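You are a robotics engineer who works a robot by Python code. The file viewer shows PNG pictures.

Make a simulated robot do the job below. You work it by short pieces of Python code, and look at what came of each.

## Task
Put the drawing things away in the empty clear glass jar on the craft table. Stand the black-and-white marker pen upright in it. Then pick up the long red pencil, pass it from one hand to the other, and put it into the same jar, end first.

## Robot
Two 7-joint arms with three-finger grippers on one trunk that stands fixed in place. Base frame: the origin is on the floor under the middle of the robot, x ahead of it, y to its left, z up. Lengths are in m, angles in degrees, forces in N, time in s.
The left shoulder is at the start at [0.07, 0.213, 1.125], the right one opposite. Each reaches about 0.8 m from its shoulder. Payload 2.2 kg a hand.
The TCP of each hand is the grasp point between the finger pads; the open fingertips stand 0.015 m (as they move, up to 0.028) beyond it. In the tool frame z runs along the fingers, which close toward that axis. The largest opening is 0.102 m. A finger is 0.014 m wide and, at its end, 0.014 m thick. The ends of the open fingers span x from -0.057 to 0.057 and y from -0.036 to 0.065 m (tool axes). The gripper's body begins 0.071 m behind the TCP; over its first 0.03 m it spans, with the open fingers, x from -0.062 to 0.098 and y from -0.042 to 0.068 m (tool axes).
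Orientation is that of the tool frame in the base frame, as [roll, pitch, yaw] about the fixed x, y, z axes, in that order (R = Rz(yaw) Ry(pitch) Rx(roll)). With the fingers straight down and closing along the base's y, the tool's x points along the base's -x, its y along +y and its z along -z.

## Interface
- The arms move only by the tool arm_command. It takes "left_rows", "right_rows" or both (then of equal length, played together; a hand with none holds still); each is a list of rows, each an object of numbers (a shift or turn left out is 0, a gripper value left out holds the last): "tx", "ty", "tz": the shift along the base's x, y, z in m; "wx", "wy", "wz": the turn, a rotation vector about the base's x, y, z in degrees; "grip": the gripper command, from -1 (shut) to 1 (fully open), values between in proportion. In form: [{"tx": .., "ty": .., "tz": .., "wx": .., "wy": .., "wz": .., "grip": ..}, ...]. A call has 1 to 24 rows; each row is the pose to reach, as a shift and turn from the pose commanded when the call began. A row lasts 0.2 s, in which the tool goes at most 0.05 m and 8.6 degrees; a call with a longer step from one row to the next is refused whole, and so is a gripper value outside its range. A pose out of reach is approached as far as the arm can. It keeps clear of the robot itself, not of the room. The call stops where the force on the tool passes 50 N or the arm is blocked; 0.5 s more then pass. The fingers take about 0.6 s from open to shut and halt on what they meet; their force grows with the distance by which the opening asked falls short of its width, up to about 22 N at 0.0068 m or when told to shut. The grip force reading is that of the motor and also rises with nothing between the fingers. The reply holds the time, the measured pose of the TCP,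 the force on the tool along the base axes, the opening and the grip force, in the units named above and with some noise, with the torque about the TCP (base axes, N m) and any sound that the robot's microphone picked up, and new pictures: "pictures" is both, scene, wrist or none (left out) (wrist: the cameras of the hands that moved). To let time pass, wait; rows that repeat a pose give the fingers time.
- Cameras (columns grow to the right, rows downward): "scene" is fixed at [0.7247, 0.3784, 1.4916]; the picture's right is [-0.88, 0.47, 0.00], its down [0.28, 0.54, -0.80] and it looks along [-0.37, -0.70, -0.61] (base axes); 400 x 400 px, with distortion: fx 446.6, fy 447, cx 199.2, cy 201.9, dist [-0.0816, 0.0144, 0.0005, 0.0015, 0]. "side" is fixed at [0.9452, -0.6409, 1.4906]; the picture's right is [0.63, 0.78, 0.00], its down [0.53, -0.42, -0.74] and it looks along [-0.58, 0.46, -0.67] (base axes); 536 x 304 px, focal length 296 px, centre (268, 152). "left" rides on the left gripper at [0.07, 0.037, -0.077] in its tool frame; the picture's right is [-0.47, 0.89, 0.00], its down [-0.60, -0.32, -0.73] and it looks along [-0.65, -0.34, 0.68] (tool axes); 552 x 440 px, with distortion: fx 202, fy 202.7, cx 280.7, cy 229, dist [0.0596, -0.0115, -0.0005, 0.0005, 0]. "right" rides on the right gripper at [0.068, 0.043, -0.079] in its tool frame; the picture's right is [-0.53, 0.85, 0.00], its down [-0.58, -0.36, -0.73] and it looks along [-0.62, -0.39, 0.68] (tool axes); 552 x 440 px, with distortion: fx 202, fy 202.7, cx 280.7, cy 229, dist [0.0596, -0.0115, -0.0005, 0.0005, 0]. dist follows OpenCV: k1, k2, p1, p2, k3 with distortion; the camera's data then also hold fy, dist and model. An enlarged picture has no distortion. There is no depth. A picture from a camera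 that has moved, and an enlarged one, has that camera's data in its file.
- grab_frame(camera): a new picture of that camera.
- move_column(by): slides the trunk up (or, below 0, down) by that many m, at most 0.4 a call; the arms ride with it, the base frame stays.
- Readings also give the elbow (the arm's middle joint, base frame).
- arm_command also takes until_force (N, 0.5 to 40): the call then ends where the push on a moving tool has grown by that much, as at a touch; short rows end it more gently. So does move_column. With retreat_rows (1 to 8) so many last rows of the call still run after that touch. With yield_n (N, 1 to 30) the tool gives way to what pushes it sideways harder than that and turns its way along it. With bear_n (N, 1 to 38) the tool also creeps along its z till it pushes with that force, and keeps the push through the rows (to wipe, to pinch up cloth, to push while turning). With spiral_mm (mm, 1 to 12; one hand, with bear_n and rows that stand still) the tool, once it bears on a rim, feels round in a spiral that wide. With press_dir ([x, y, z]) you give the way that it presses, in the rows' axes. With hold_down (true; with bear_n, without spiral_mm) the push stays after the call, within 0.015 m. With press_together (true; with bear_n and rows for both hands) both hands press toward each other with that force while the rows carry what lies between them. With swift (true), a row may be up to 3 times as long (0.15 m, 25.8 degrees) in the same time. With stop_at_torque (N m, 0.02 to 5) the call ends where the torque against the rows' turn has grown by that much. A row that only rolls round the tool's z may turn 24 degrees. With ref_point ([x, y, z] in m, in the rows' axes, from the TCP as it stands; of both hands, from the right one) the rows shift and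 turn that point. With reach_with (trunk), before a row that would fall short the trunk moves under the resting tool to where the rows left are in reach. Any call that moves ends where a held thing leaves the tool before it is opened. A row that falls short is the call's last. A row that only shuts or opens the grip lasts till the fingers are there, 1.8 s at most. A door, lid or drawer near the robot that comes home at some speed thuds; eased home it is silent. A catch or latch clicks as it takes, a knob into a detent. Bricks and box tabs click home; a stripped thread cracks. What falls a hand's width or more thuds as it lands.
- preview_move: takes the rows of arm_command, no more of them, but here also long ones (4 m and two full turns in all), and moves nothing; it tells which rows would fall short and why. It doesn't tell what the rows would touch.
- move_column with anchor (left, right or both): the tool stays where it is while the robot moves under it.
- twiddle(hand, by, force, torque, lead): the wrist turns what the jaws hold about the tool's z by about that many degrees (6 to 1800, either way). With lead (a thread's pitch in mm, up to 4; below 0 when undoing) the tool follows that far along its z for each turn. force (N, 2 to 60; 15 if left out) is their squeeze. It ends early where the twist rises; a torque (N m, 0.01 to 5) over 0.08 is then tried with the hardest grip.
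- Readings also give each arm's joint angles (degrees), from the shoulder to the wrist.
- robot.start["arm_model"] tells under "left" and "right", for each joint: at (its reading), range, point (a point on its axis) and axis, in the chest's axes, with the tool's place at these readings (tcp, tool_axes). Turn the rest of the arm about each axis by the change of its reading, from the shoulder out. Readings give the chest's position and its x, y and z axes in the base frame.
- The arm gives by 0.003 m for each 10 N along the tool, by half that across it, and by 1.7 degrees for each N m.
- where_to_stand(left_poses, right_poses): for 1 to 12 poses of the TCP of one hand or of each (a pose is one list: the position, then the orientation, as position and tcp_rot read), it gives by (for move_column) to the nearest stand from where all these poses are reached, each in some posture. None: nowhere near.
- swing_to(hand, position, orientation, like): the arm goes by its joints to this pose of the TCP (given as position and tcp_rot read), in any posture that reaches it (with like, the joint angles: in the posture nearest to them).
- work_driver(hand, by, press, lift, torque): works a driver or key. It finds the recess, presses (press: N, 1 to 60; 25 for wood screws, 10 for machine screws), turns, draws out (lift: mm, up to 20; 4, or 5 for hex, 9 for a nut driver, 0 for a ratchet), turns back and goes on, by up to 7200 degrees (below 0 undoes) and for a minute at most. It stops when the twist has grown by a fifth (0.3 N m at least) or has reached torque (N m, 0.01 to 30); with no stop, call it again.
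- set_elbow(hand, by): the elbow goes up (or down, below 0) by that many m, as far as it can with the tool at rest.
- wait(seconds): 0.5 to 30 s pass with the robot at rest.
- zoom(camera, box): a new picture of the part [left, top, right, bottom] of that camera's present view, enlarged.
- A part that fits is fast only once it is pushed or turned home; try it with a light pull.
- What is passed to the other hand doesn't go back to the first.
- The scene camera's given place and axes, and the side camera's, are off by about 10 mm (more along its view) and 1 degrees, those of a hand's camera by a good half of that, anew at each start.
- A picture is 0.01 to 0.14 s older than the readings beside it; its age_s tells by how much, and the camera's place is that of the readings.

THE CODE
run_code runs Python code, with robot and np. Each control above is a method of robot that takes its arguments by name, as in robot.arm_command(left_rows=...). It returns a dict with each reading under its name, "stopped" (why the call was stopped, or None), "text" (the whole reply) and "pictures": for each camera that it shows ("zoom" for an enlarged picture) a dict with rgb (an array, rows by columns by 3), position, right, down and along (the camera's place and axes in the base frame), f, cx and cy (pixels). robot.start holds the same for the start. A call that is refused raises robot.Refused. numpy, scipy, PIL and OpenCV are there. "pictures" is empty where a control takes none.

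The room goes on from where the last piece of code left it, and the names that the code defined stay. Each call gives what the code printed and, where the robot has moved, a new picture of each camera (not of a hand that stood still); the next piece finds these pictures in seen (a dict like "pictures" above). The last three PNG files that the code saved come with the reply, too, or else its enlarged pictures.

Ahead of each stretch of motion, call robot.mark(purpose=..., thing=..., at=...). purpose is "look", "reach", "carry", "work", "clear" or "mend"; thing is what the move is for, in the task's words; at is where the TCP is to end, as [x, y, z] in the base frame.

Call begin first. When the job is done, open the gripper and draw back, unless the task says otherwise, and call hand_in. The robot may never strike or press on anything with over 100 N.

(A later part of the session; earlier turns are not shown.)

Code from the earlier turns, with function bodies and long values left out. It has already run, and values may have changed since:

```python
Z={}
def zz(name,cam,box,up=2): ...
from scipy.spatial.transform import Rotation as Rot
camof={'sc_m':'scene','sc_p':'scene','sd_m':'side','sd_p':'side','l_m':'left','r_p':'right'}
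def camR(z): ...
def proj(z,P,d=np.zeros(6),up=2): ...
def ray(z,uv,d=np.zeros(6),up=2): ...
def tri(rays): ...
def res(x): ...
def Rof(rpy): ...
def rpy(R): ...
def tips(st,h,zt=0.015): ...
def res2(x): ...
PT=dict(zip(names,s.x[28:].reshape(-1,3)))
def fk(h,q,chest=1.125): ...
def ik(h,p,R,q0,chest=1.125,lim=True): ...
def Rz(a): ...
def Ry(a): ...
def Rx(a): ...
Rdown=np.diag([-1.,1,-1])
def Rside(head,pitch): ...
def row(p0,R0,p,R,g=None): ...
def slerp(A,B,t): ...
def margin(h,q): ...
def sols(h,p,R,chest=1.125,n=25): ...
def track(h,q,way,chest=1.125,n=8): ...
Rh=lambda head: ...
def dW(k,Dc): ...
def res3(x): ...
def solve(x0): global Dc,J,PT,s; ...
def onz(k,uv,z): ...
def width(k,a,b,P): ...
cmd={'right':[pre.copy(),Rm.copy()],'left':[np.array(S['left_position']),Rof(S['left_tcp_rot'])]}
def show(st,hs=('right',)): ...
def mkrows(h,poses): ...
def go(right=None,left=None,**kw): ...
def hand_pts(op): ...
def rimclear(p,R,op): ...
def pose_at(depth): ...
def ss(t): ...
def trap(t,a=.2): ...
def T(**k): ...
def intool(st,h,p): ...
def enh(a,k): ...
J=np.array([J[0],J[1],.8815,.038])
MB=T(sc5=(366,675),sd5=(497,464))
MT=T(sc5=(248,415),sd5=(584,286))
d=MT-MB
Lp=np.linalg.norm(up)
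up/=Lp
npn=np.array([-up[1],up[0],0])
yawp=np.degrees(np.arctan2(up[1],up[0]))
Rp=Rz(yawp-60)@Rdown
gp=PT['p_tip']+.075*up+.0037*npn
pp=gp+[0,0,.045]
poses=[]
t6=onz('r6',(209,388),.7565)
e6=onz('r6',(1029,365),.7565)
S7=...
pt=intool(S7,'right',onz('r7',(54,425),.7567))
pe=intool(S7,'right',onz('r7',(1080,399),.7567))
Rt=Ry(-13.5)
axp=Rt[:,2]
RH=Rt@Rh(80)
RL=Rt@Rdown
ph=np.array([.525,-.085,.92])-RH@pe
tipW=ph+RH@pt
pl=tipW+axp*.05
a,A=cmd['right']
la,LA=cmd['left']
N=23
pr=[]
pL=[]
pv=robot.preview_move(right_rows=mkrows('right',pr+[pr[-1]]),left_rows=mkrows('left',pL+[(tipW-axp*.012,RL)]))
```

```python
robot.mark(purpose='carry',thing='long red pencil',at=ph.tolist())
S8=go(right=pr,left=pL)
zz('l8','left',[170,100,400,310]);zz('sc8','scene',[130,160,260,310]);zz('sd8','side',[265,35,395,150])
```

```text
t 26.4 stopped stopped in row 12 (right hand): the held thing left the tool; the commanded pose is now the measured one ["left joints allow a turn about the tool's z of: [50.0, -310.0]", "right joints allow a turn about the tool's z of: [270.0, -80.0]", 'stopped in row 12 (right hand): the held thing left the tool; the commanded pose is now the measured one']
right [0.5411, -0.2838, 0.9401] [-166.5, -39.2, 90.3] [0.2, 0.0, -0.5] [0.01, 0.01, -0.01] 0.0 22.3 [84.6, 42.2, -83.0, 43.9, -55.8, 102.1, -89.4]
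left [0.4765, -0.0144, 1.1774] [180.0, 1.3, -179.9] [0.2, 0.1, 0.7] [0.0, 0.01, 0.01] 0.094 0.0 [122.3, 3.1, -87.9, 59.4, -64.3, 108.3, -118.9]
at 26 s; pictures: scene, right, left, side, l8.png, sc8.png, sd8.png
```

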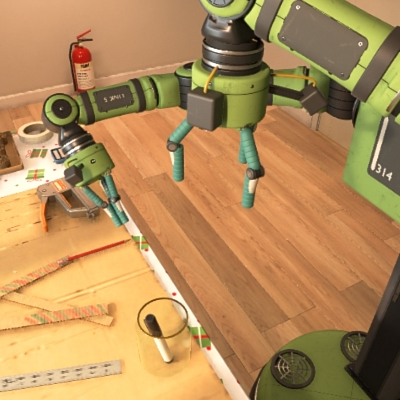

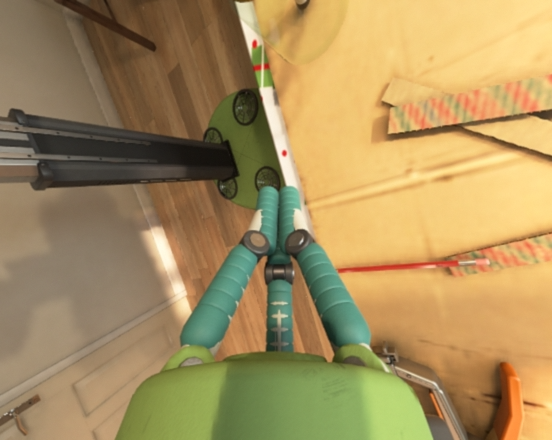

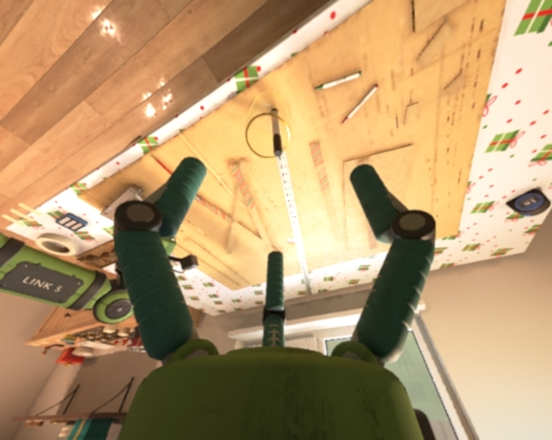

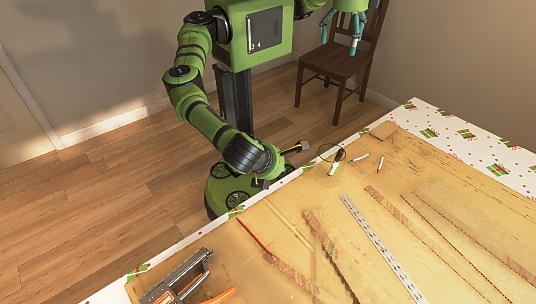

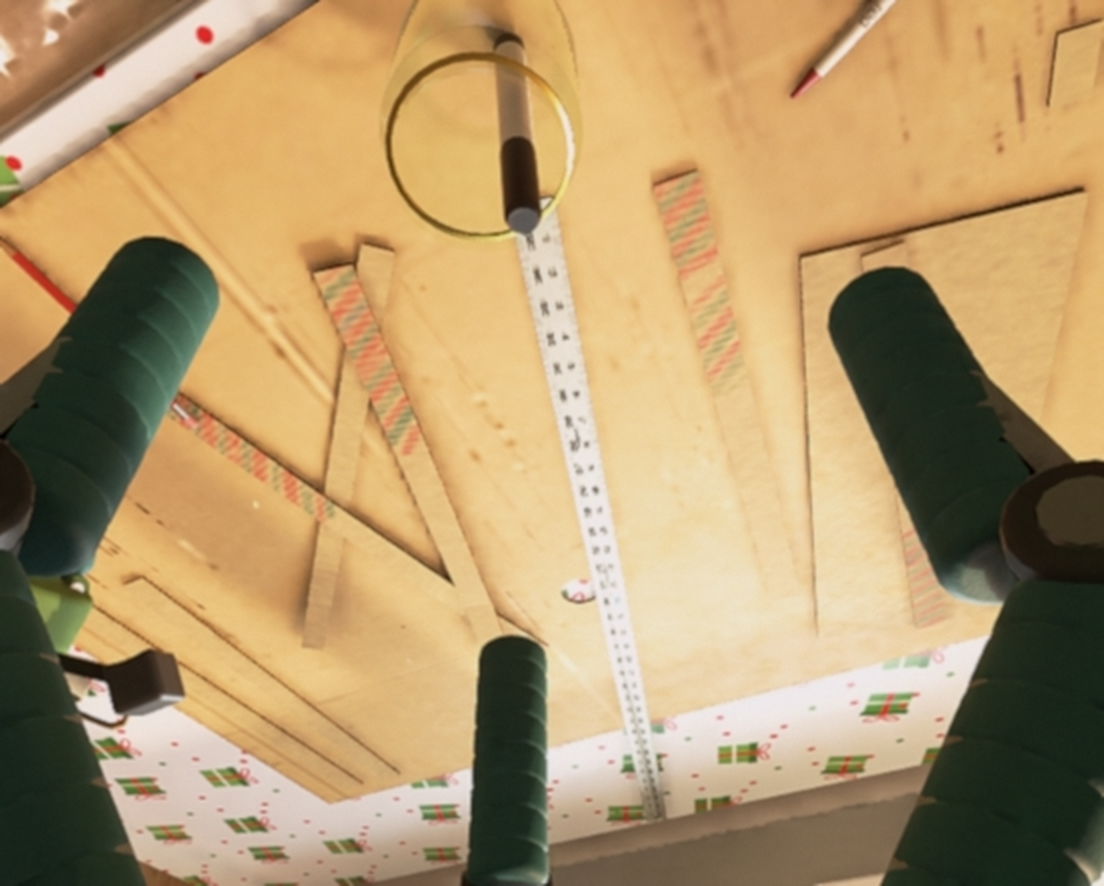

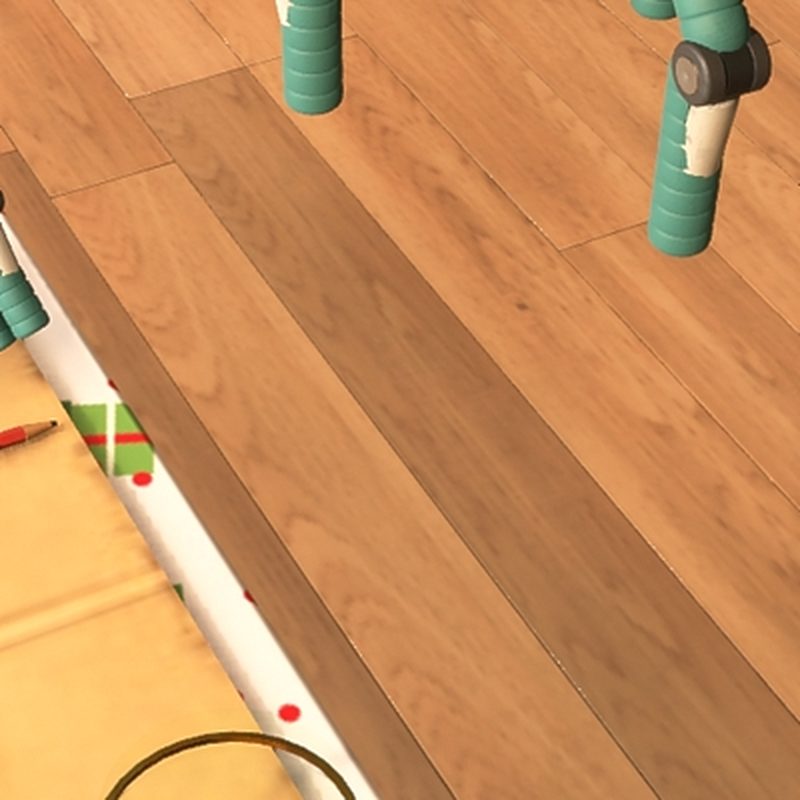

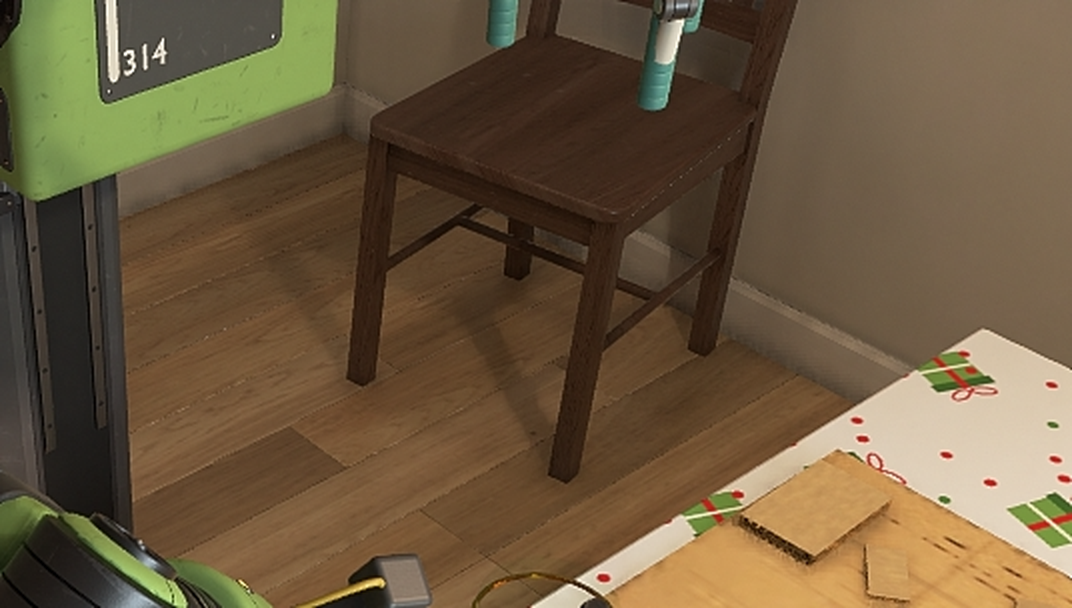

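```python
zz('sc9','scene',[45,200,145,300]);zz('sd9','side',[215,210,315,280]);zz('r9','right',[310,190,520,340])
```

```text
at 26 s; pictures: sc9.png, sd9.png, r9.png
```

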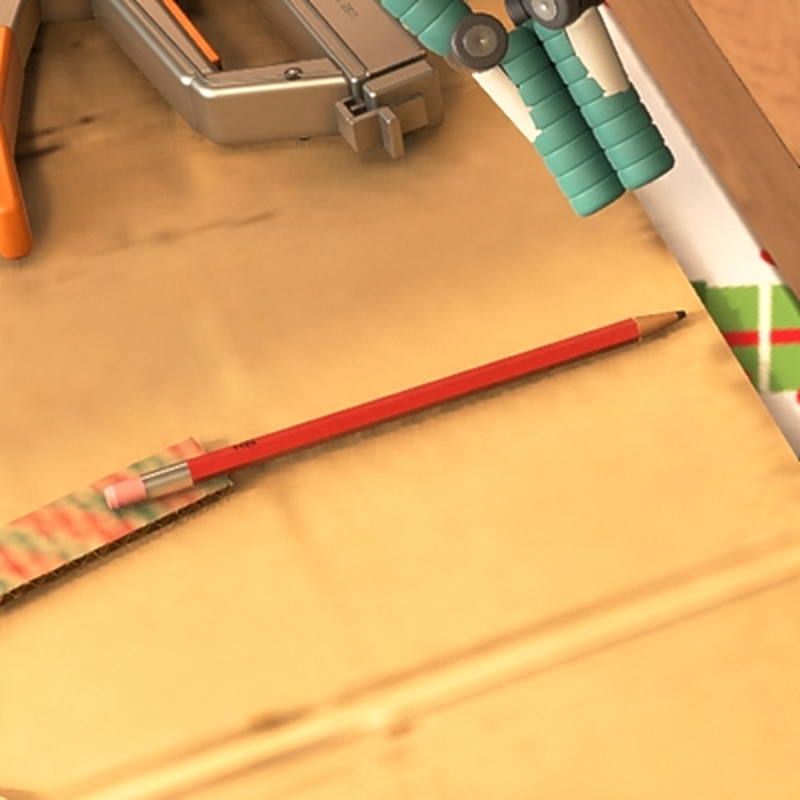

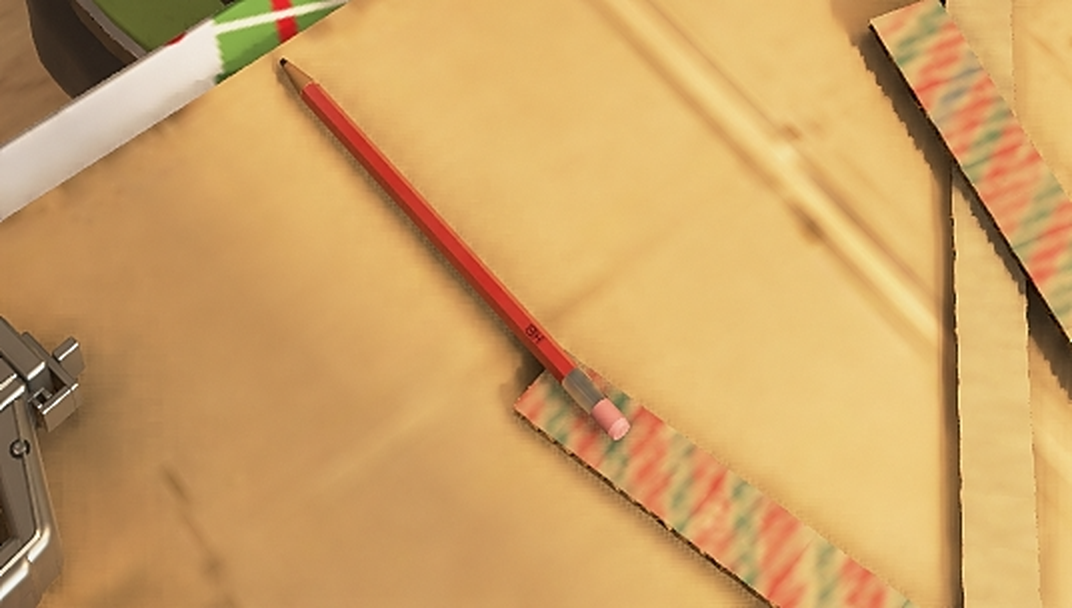

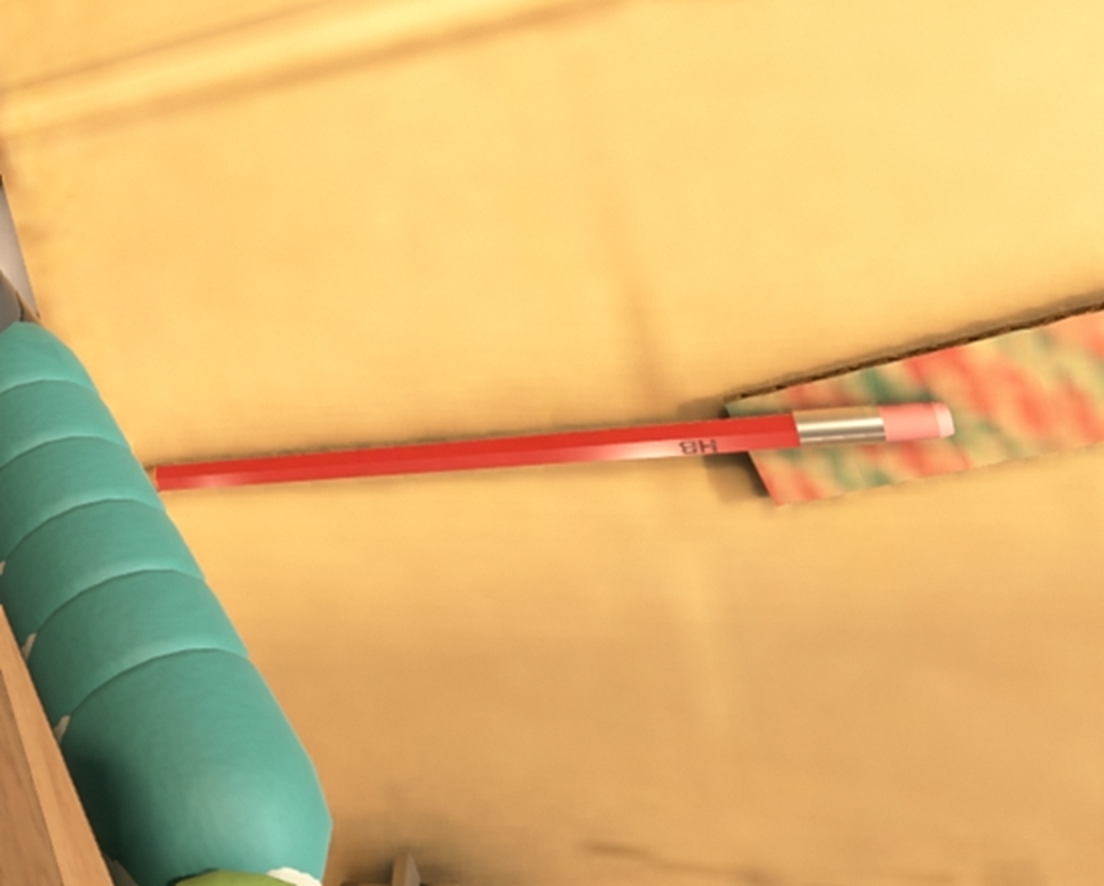

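```python
zz('f1','scene',[80,175,147,242]);zz('f2','right',[235,170,327,245]);zz('f3','scene',[215,160,282,227])
```

```text
at 26 s; pictures: f1.png, f2.png, f3.png
```

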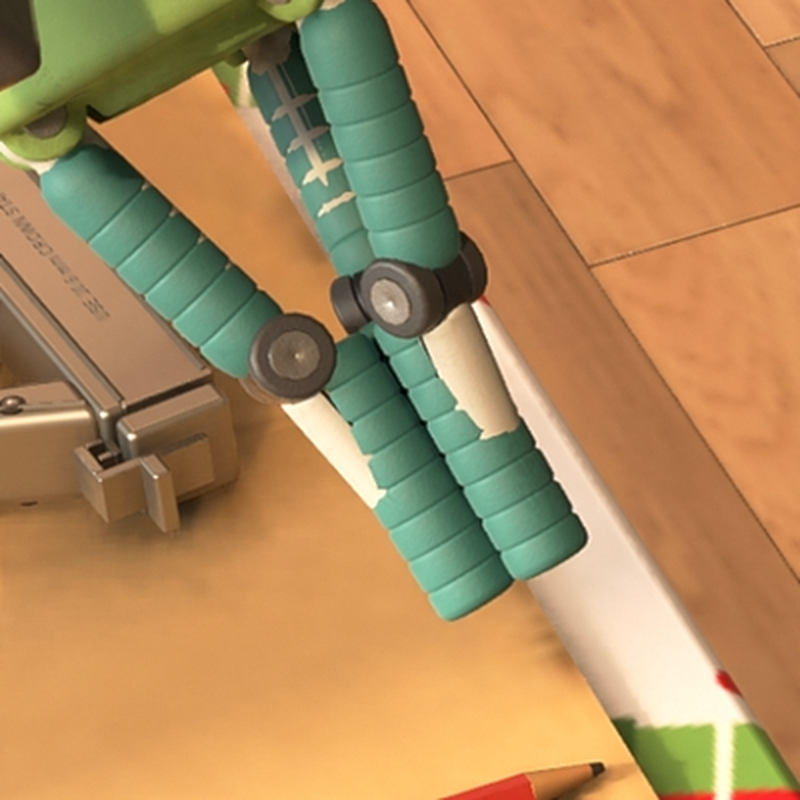

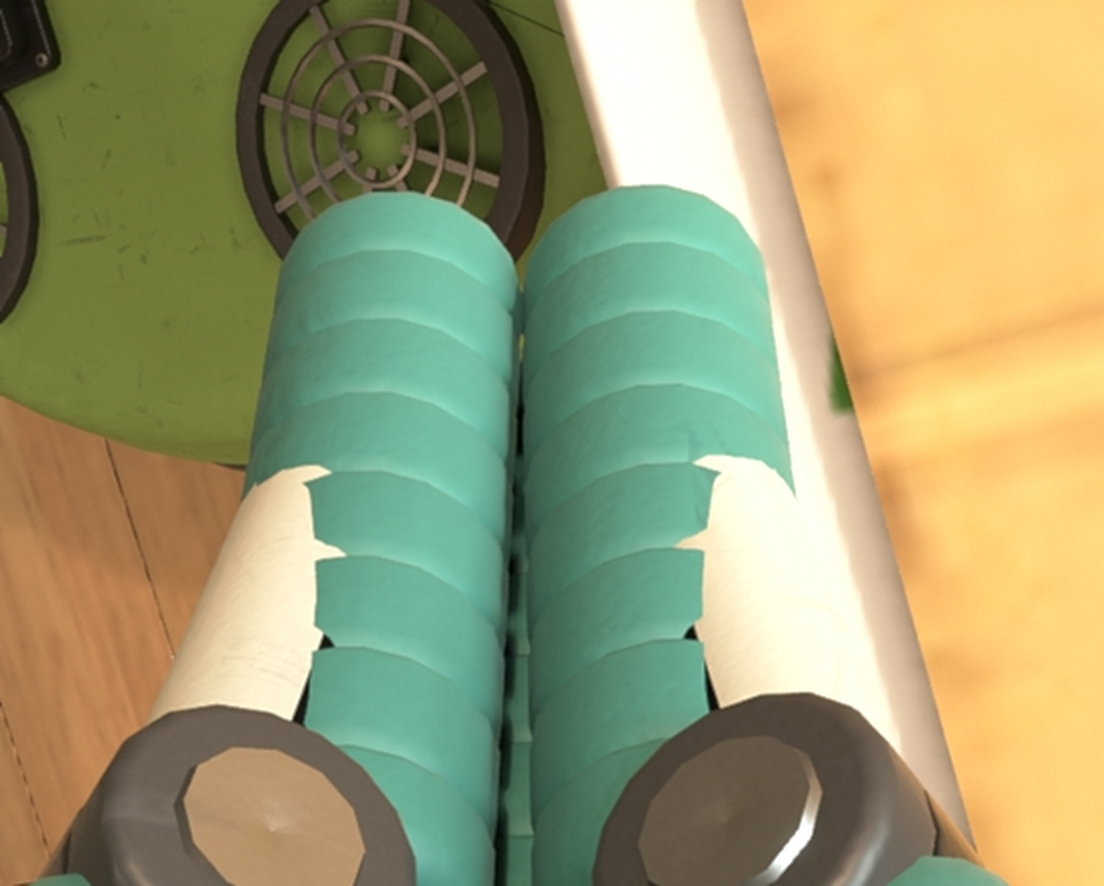

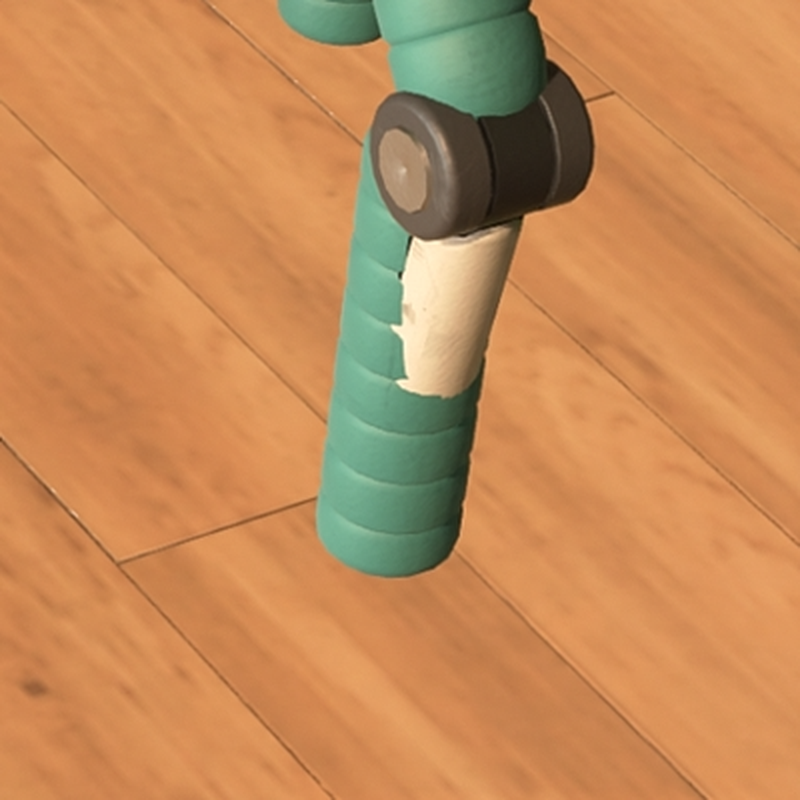

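```python
camof.update(sc9='scene',sd9='side',r9='right',f1='scene')
t9=T(sc9=(686,314),sd9=(281,60));e9=T(sc9=(109,497),sd9=(620,430),r9=(950,420));c9=T(sc9=(636,329),sd9=(309,90),r9=(157,479))
print(t9,c9,e9,np.linalg.norm(e9-t9),'card',T(sc9=(195,437),sd9=(515,407),r9=(779,506)),T(sc9=(232,481),r9=(724,402)))
print('before',T(sc_p=(641,212),sd_p=(273,112)),T(sc_p=(87,423),sd_p=(669,522)),'now',T(sc9=(109,497),sd9=(620,430)))
up=e9-t9;up[2]=0;up/=np.linalg.norm(up);npn=np.array([-up[1],up[0],0]);yawp=np.degrees(np.arctan2(up[1],up[0]))
Rp=Rz(yawp-60)@Rdown
gp=t9+(.593-t9[0])/up[0]*up+.0037*npn;gp[2]=.780;print(gp,yawp,(gp-t9)@up)
pp=gp+[0,0,.022]
a,A=cmd['right'];N=11;poses=[]
for i in range(1,N+1):
    t=i/N;p=a+(pp-a)*ss(t/.85);p[2]=a[2]+(pp[2]-a[2])*ss(t);poses.append((p,slerp(A,Rp,trap(t/.85,.2)),-.38))
pv=robot.preview_move(right_rows=mkrows('right',poses+[(gp,Rp)]));print(pv['text'])
if 'short' not in pv['text']:
    robot.mark(purpose='mend',thing='long red pencil',at=gp.tolist())
    S10=go(right=poses)
    zz('r10','right',[140,90,420,300]);zz('sc10','scene',[40,200,140,300]);zz('sd10','side',[215,210,315,280])
```

```text
[ 0.486  -0.3956  0.756 ] [ 0.5016 -0.3949  0.7569] [ 0.6604 -0.3919  0.7625] 0.17455144801543465 card [ 0.6324 -0.4103  0.7571] [ 0.6271 -0.3863  0.758 ]
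before [ 0.499  -0.4339  0.7564] [ 0.6726 -0.4195  0.7566] now [ 0.6603 -0.3917  0.7623]
[ 0.5929 -0.3896  0.78  ] 1.2206400294123319 0.10700665775152535
every row is in reach
t 29.1 stopped None ["right joints allow a turn about the tool's z of: [290.0, -50.0]"]
right [0.5952, -0.3907, 0.8027] [179.8, -0.3, 121.1] [0.1, -0.1, -0.9] [0.0, 0.0, 0.0] 0.0292 0.1 [79.9, 37.6, -95.2, 40.0, -86.0, 76.6, -118.9]
at 29 s; pictures: scene, right, side, r10.png, sc10.png, sd10.png
```

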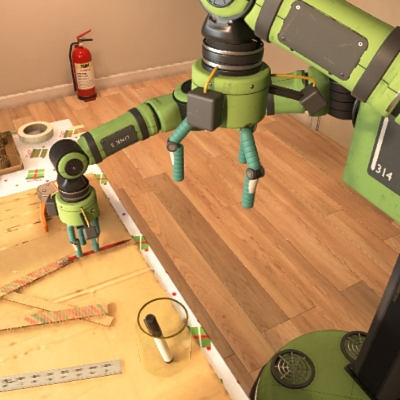

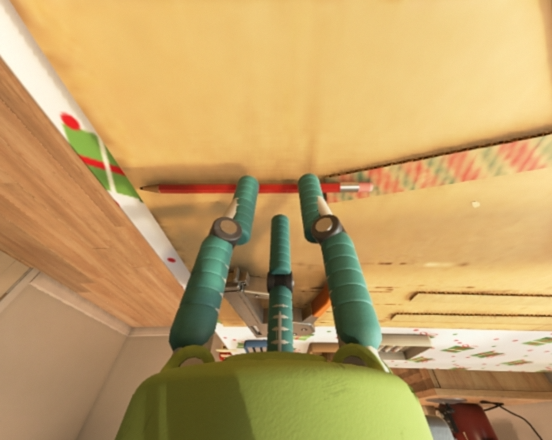

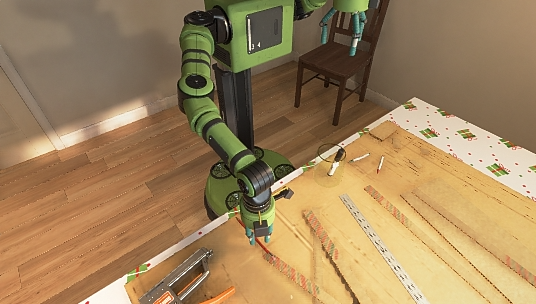

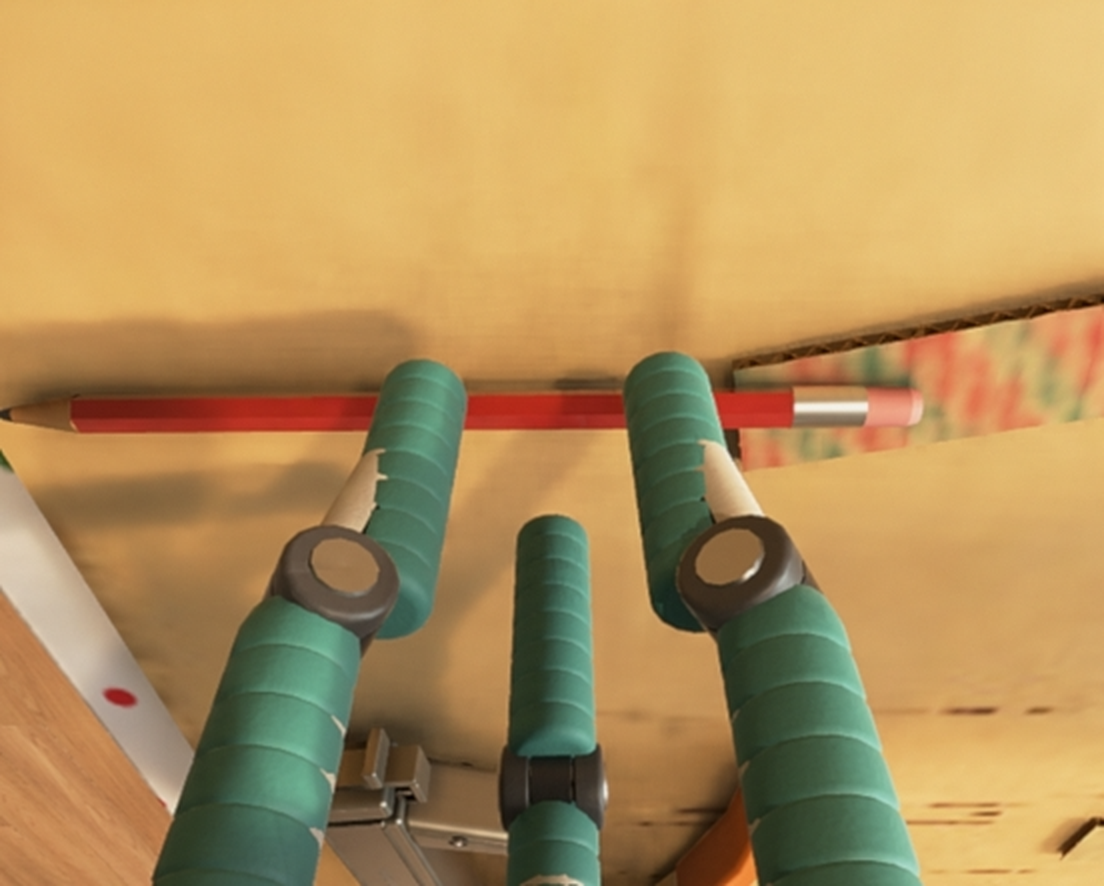

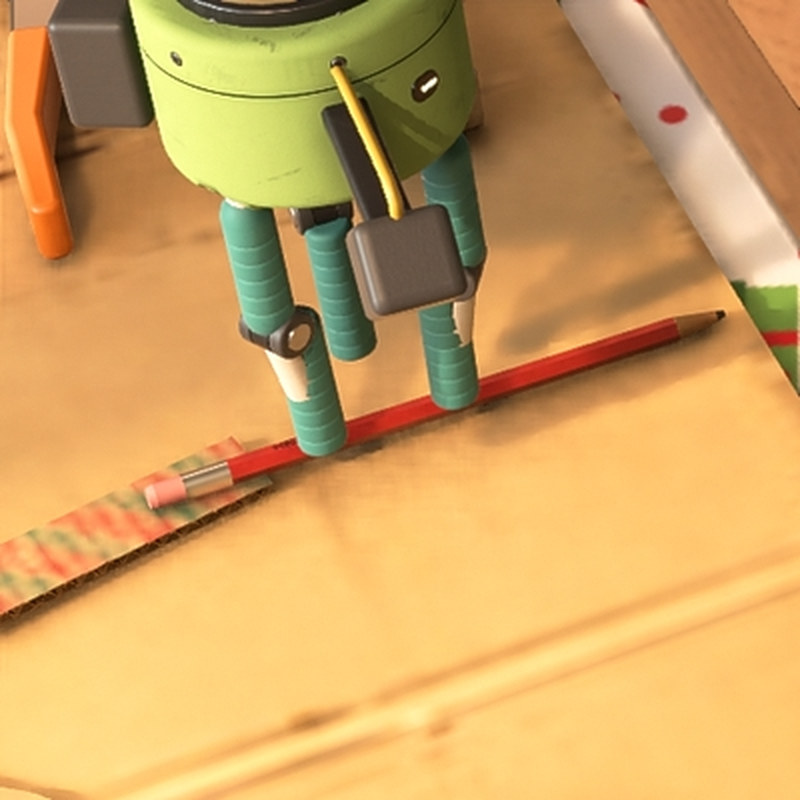

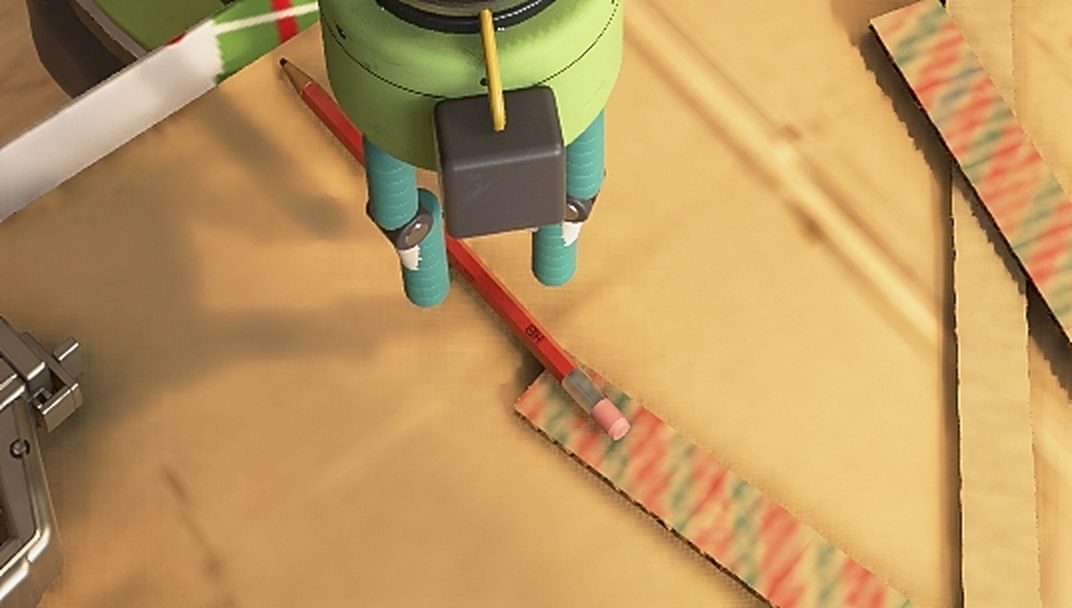

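```python
def sync(st,h): cmd[h]=[np.array(st[h+'_position']),Rof(st[h+'_tcp_rot'])]
sync(S10,'right');sync(S10,'left')
st=go(right=[(gp+[0,0,z],Rp) for z in (.016,.008,.003,.0004)])
if not st['stopped'] and st['right_force'][2]<6:
    dz=-.0004 if st['right_force'][2]<2 else .0004
    st=go(right=[(gp+[0,0,dz],Rp,-.79),(gp+[0,0,dz],Rp,-.79)])
S11=st
zz('r11','right',[110,110,420,310]);zz('sc11','scene',[55,215,135,285]);zz('sd11','side',[225,210,305,270])
```

```text
t 30.2 stopped None ["right joints allow a turn about the tool's z of: [290.0, -50.0]"]
right [0.5906, -0.3891, 0.782] [-180.0, 0.3, 121.0] [0.6, 0.0, 1.4] [0.05, 0.05, 0.01] 0.0292 0.0 [77.7, 37.2, -95.5, 39.9, -86.6, 74.1, -118.4]
t 30.9 stopped None ["right joints allow a turn about the tool's z of: [290.0, -50.0]"]
right [0.5905, -0.3882, 0.7798] [-180.0, 0.3, 121.0] [-0.2, 0.1, 2.7] [-0.01, -0.01, -0.03] 0.0118 8.9 [77.7, 37.2, -95.4, 40.1, -86.6, 74.0, -118.2]
at 32 s; pictures: scene, right, side, r11.png, sc11.png, sd11.png
```

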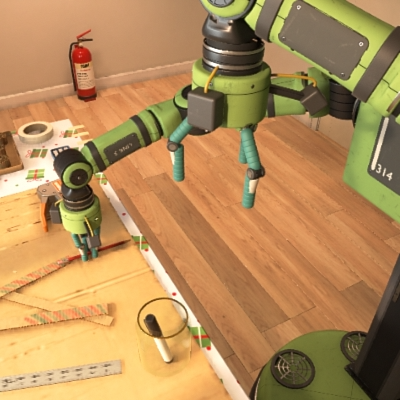

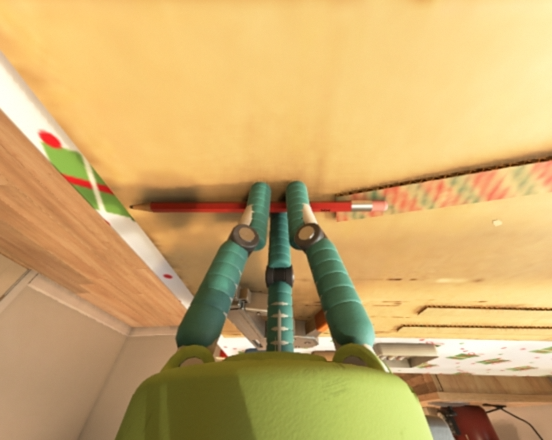

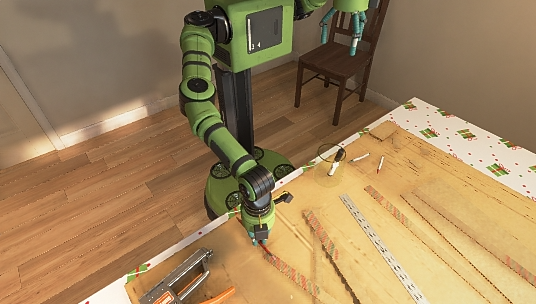

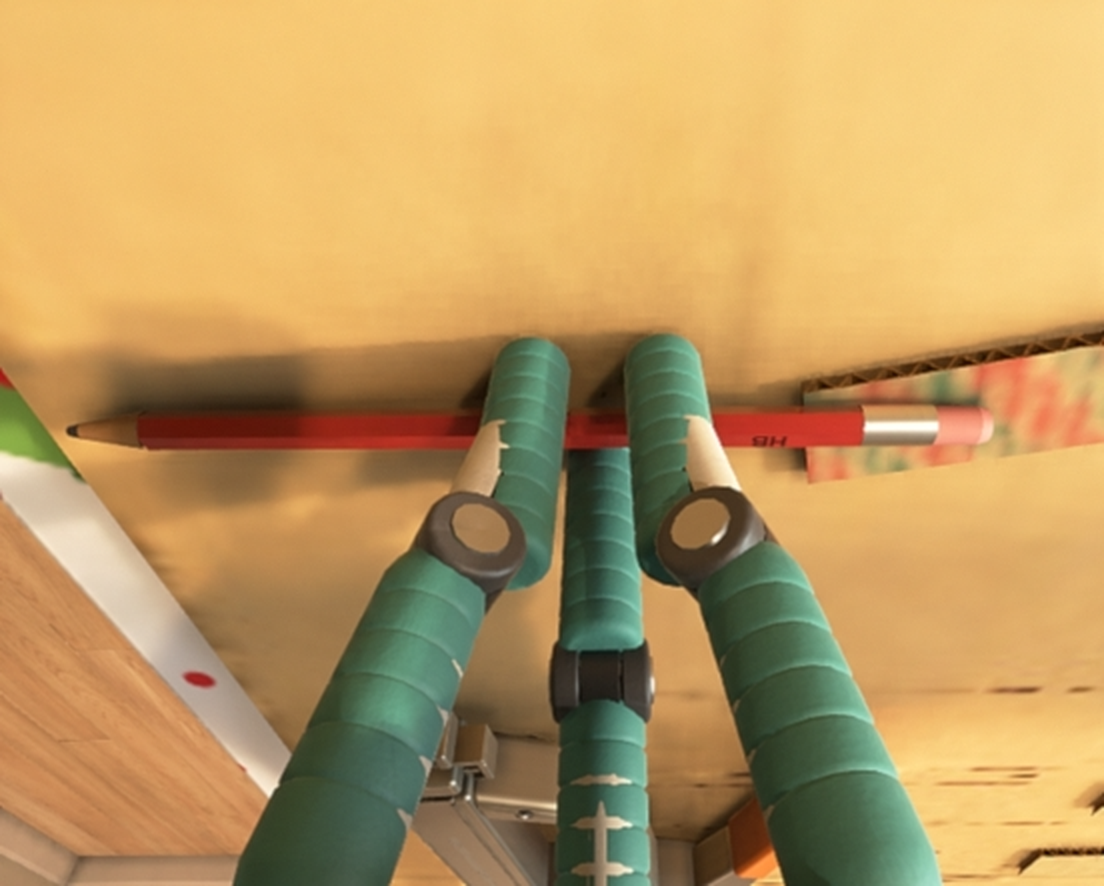

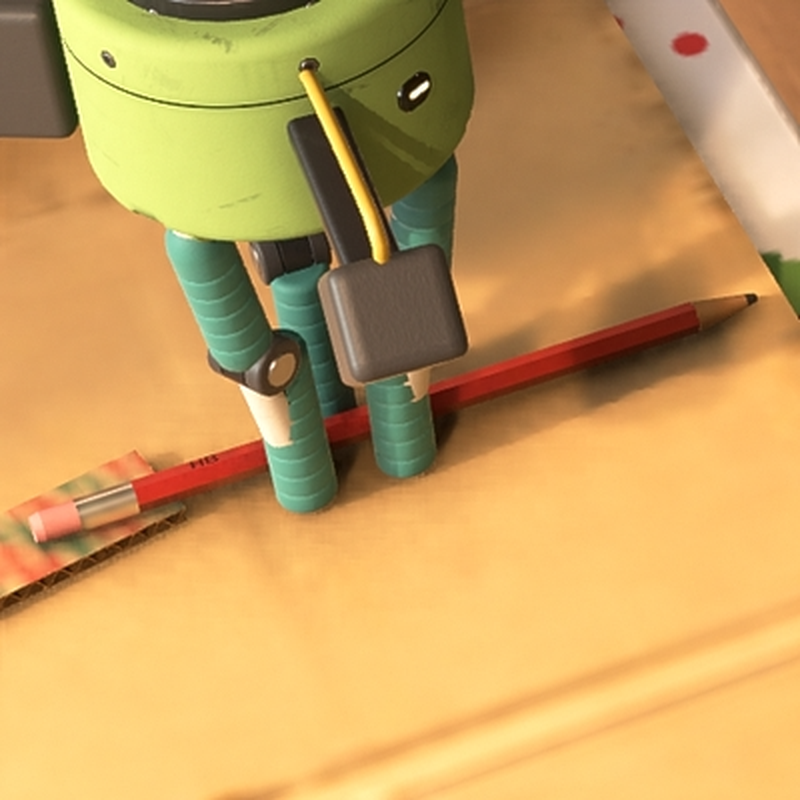

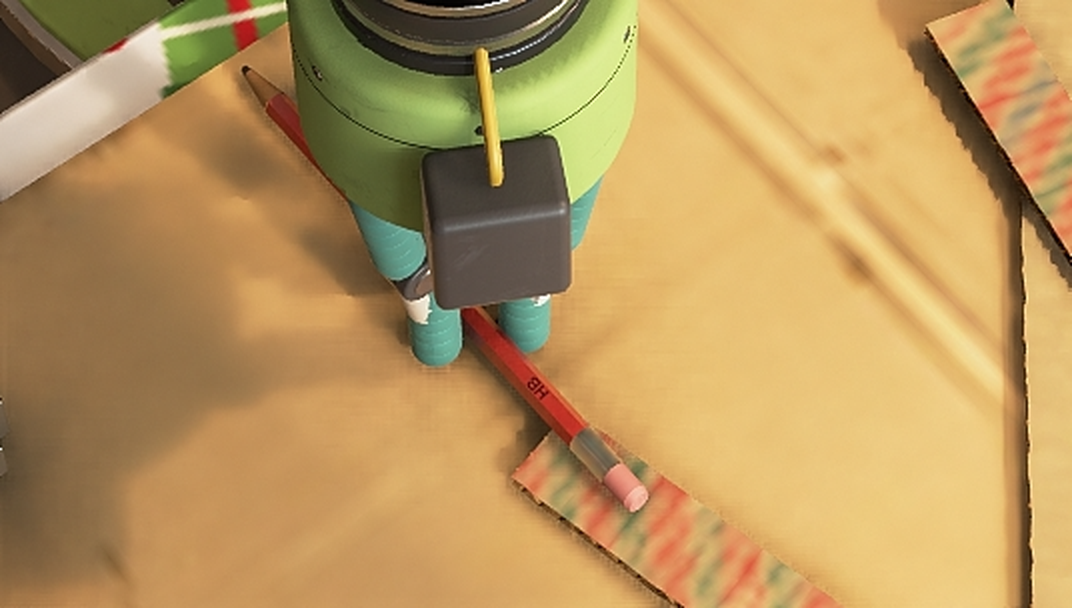

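```python
camof.update(r11='right',sc11='scene',sd11='side')
pt=intool(S11,'right',T(r11=(66,431),sc11=(758,298),sd11=(243,67)));pe=intool(S11,'right',T(r11=(992,425),sc11=(36,528),sd11=(638,498)));print(pt,pe,np.linalg.norm(pt-pe))
def line(z):
    im=z['rgb'].astype(float);m=(im[...,0]>2.2*im[...,1])&(im[...,0]>70);m[:190]=0;m[240:]=0
    return np.array([np.nonzero(m[:,a:b])[0].mean() for a,b in ((80,130),(170,230),(400,425))])
l0=line(Z['r11'])
RH=Rt@Rh(80);v=RH@(pt-pe);v/=np.linalg.norm(v);RH=Rot.from_rotvec(np.cross(v,axp)).as_matrix()@RH
ph=np.array([.525,-.085,.925])-RH@pe;tipW=ph+RH@pt;pl=tipW+axp*.05
robot.mark(purpose='carry',thing='long red pencil',at=ph.tolist())
sync(S11,'right');a,A=cmd['right']
st=go(right=[(a+[0,0,z],A) for z in (.004,.013,.022)])
l1=line(zz('r12','right',[110,110,420,310]));print(l0,l1)
if not st['stopped'] and np.abs(l1-l0).max()<1.5:
    a,A=cmd['right'];la,LA=cmd['left'];N=22;pr=[];pL=[]
    for i in range(1,N+1):
        t=i/N;p=a+(ph-a)*ss(t);p[2]=a[2]+(ph[2]-a[2])*trap(t/.8,.25)
        pr.append((p,slerp(A,RH,trap((t-.03)/.97,.15))))
        k=ss((t-.4)/.6);pL.append((la+(pl-la)*k,slerp(LA,RL,k),.85-.95*k))
    S13=go(right=pr,left=pL)
    print(line(zz('r13','right',[110,110,420,310])))
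    zz('l13','left',[170,100,400,310]);zz('sc13','scene',[130,160,260,310]);zz('sd13','side',[265,35,395,150])
```

```text
[ 0.0488 -0.0926  0.0236] [-0.0375  0.059   0.0174] 0.17454460668296753
t 32.7 stopped None ["right joints allow a turn about the tool's z of: [290.0, -50.0]"]
right [0.5908, -0.3885, 0.8002] [-179.9, 0.2, 121.0] [0.8, 0.2, -0.2] [-0.05, 0.02, -0.02] 0.0118 8.3 [79.9, 39.0, -95.4, 43.4, -87.0, 76.1, -116.7]
[215.2225 215.1373 214.1018] [215.1025 215.0138 213.6208]
t 37.6 stopped None ["left joints allow a turn about the tool's z of: [60.0, -300.0]", "right joints allow a turn about the tool's z of: [270.0, -150.0]"]
right [0.5092, -0.1073, 0.9901] [-84.1, -43.0, -13.5] [0.3, -0.5, -0.2] [-0.02, 0.0, 0.01] 0.0112 8.5 [50.0, 54.7, -61.9, 92.3, -11.8, 48.4, -53.7]
left [0.473, -0.0852, 1.1432] [-179.7, 13.3, -179.8] [-0.7, -1.0, -1.0] [-0.01, 0.02, 0.01] 0.0434 0.0 [124.5, -3.0, -92.9, 67.3, -68.8, 94.3, -109.1]
[213.9704 213.8393 211.542 ]
at 38 s; pictures: scene, right, left, side, l13.png, sc13.png, sd13.png
```

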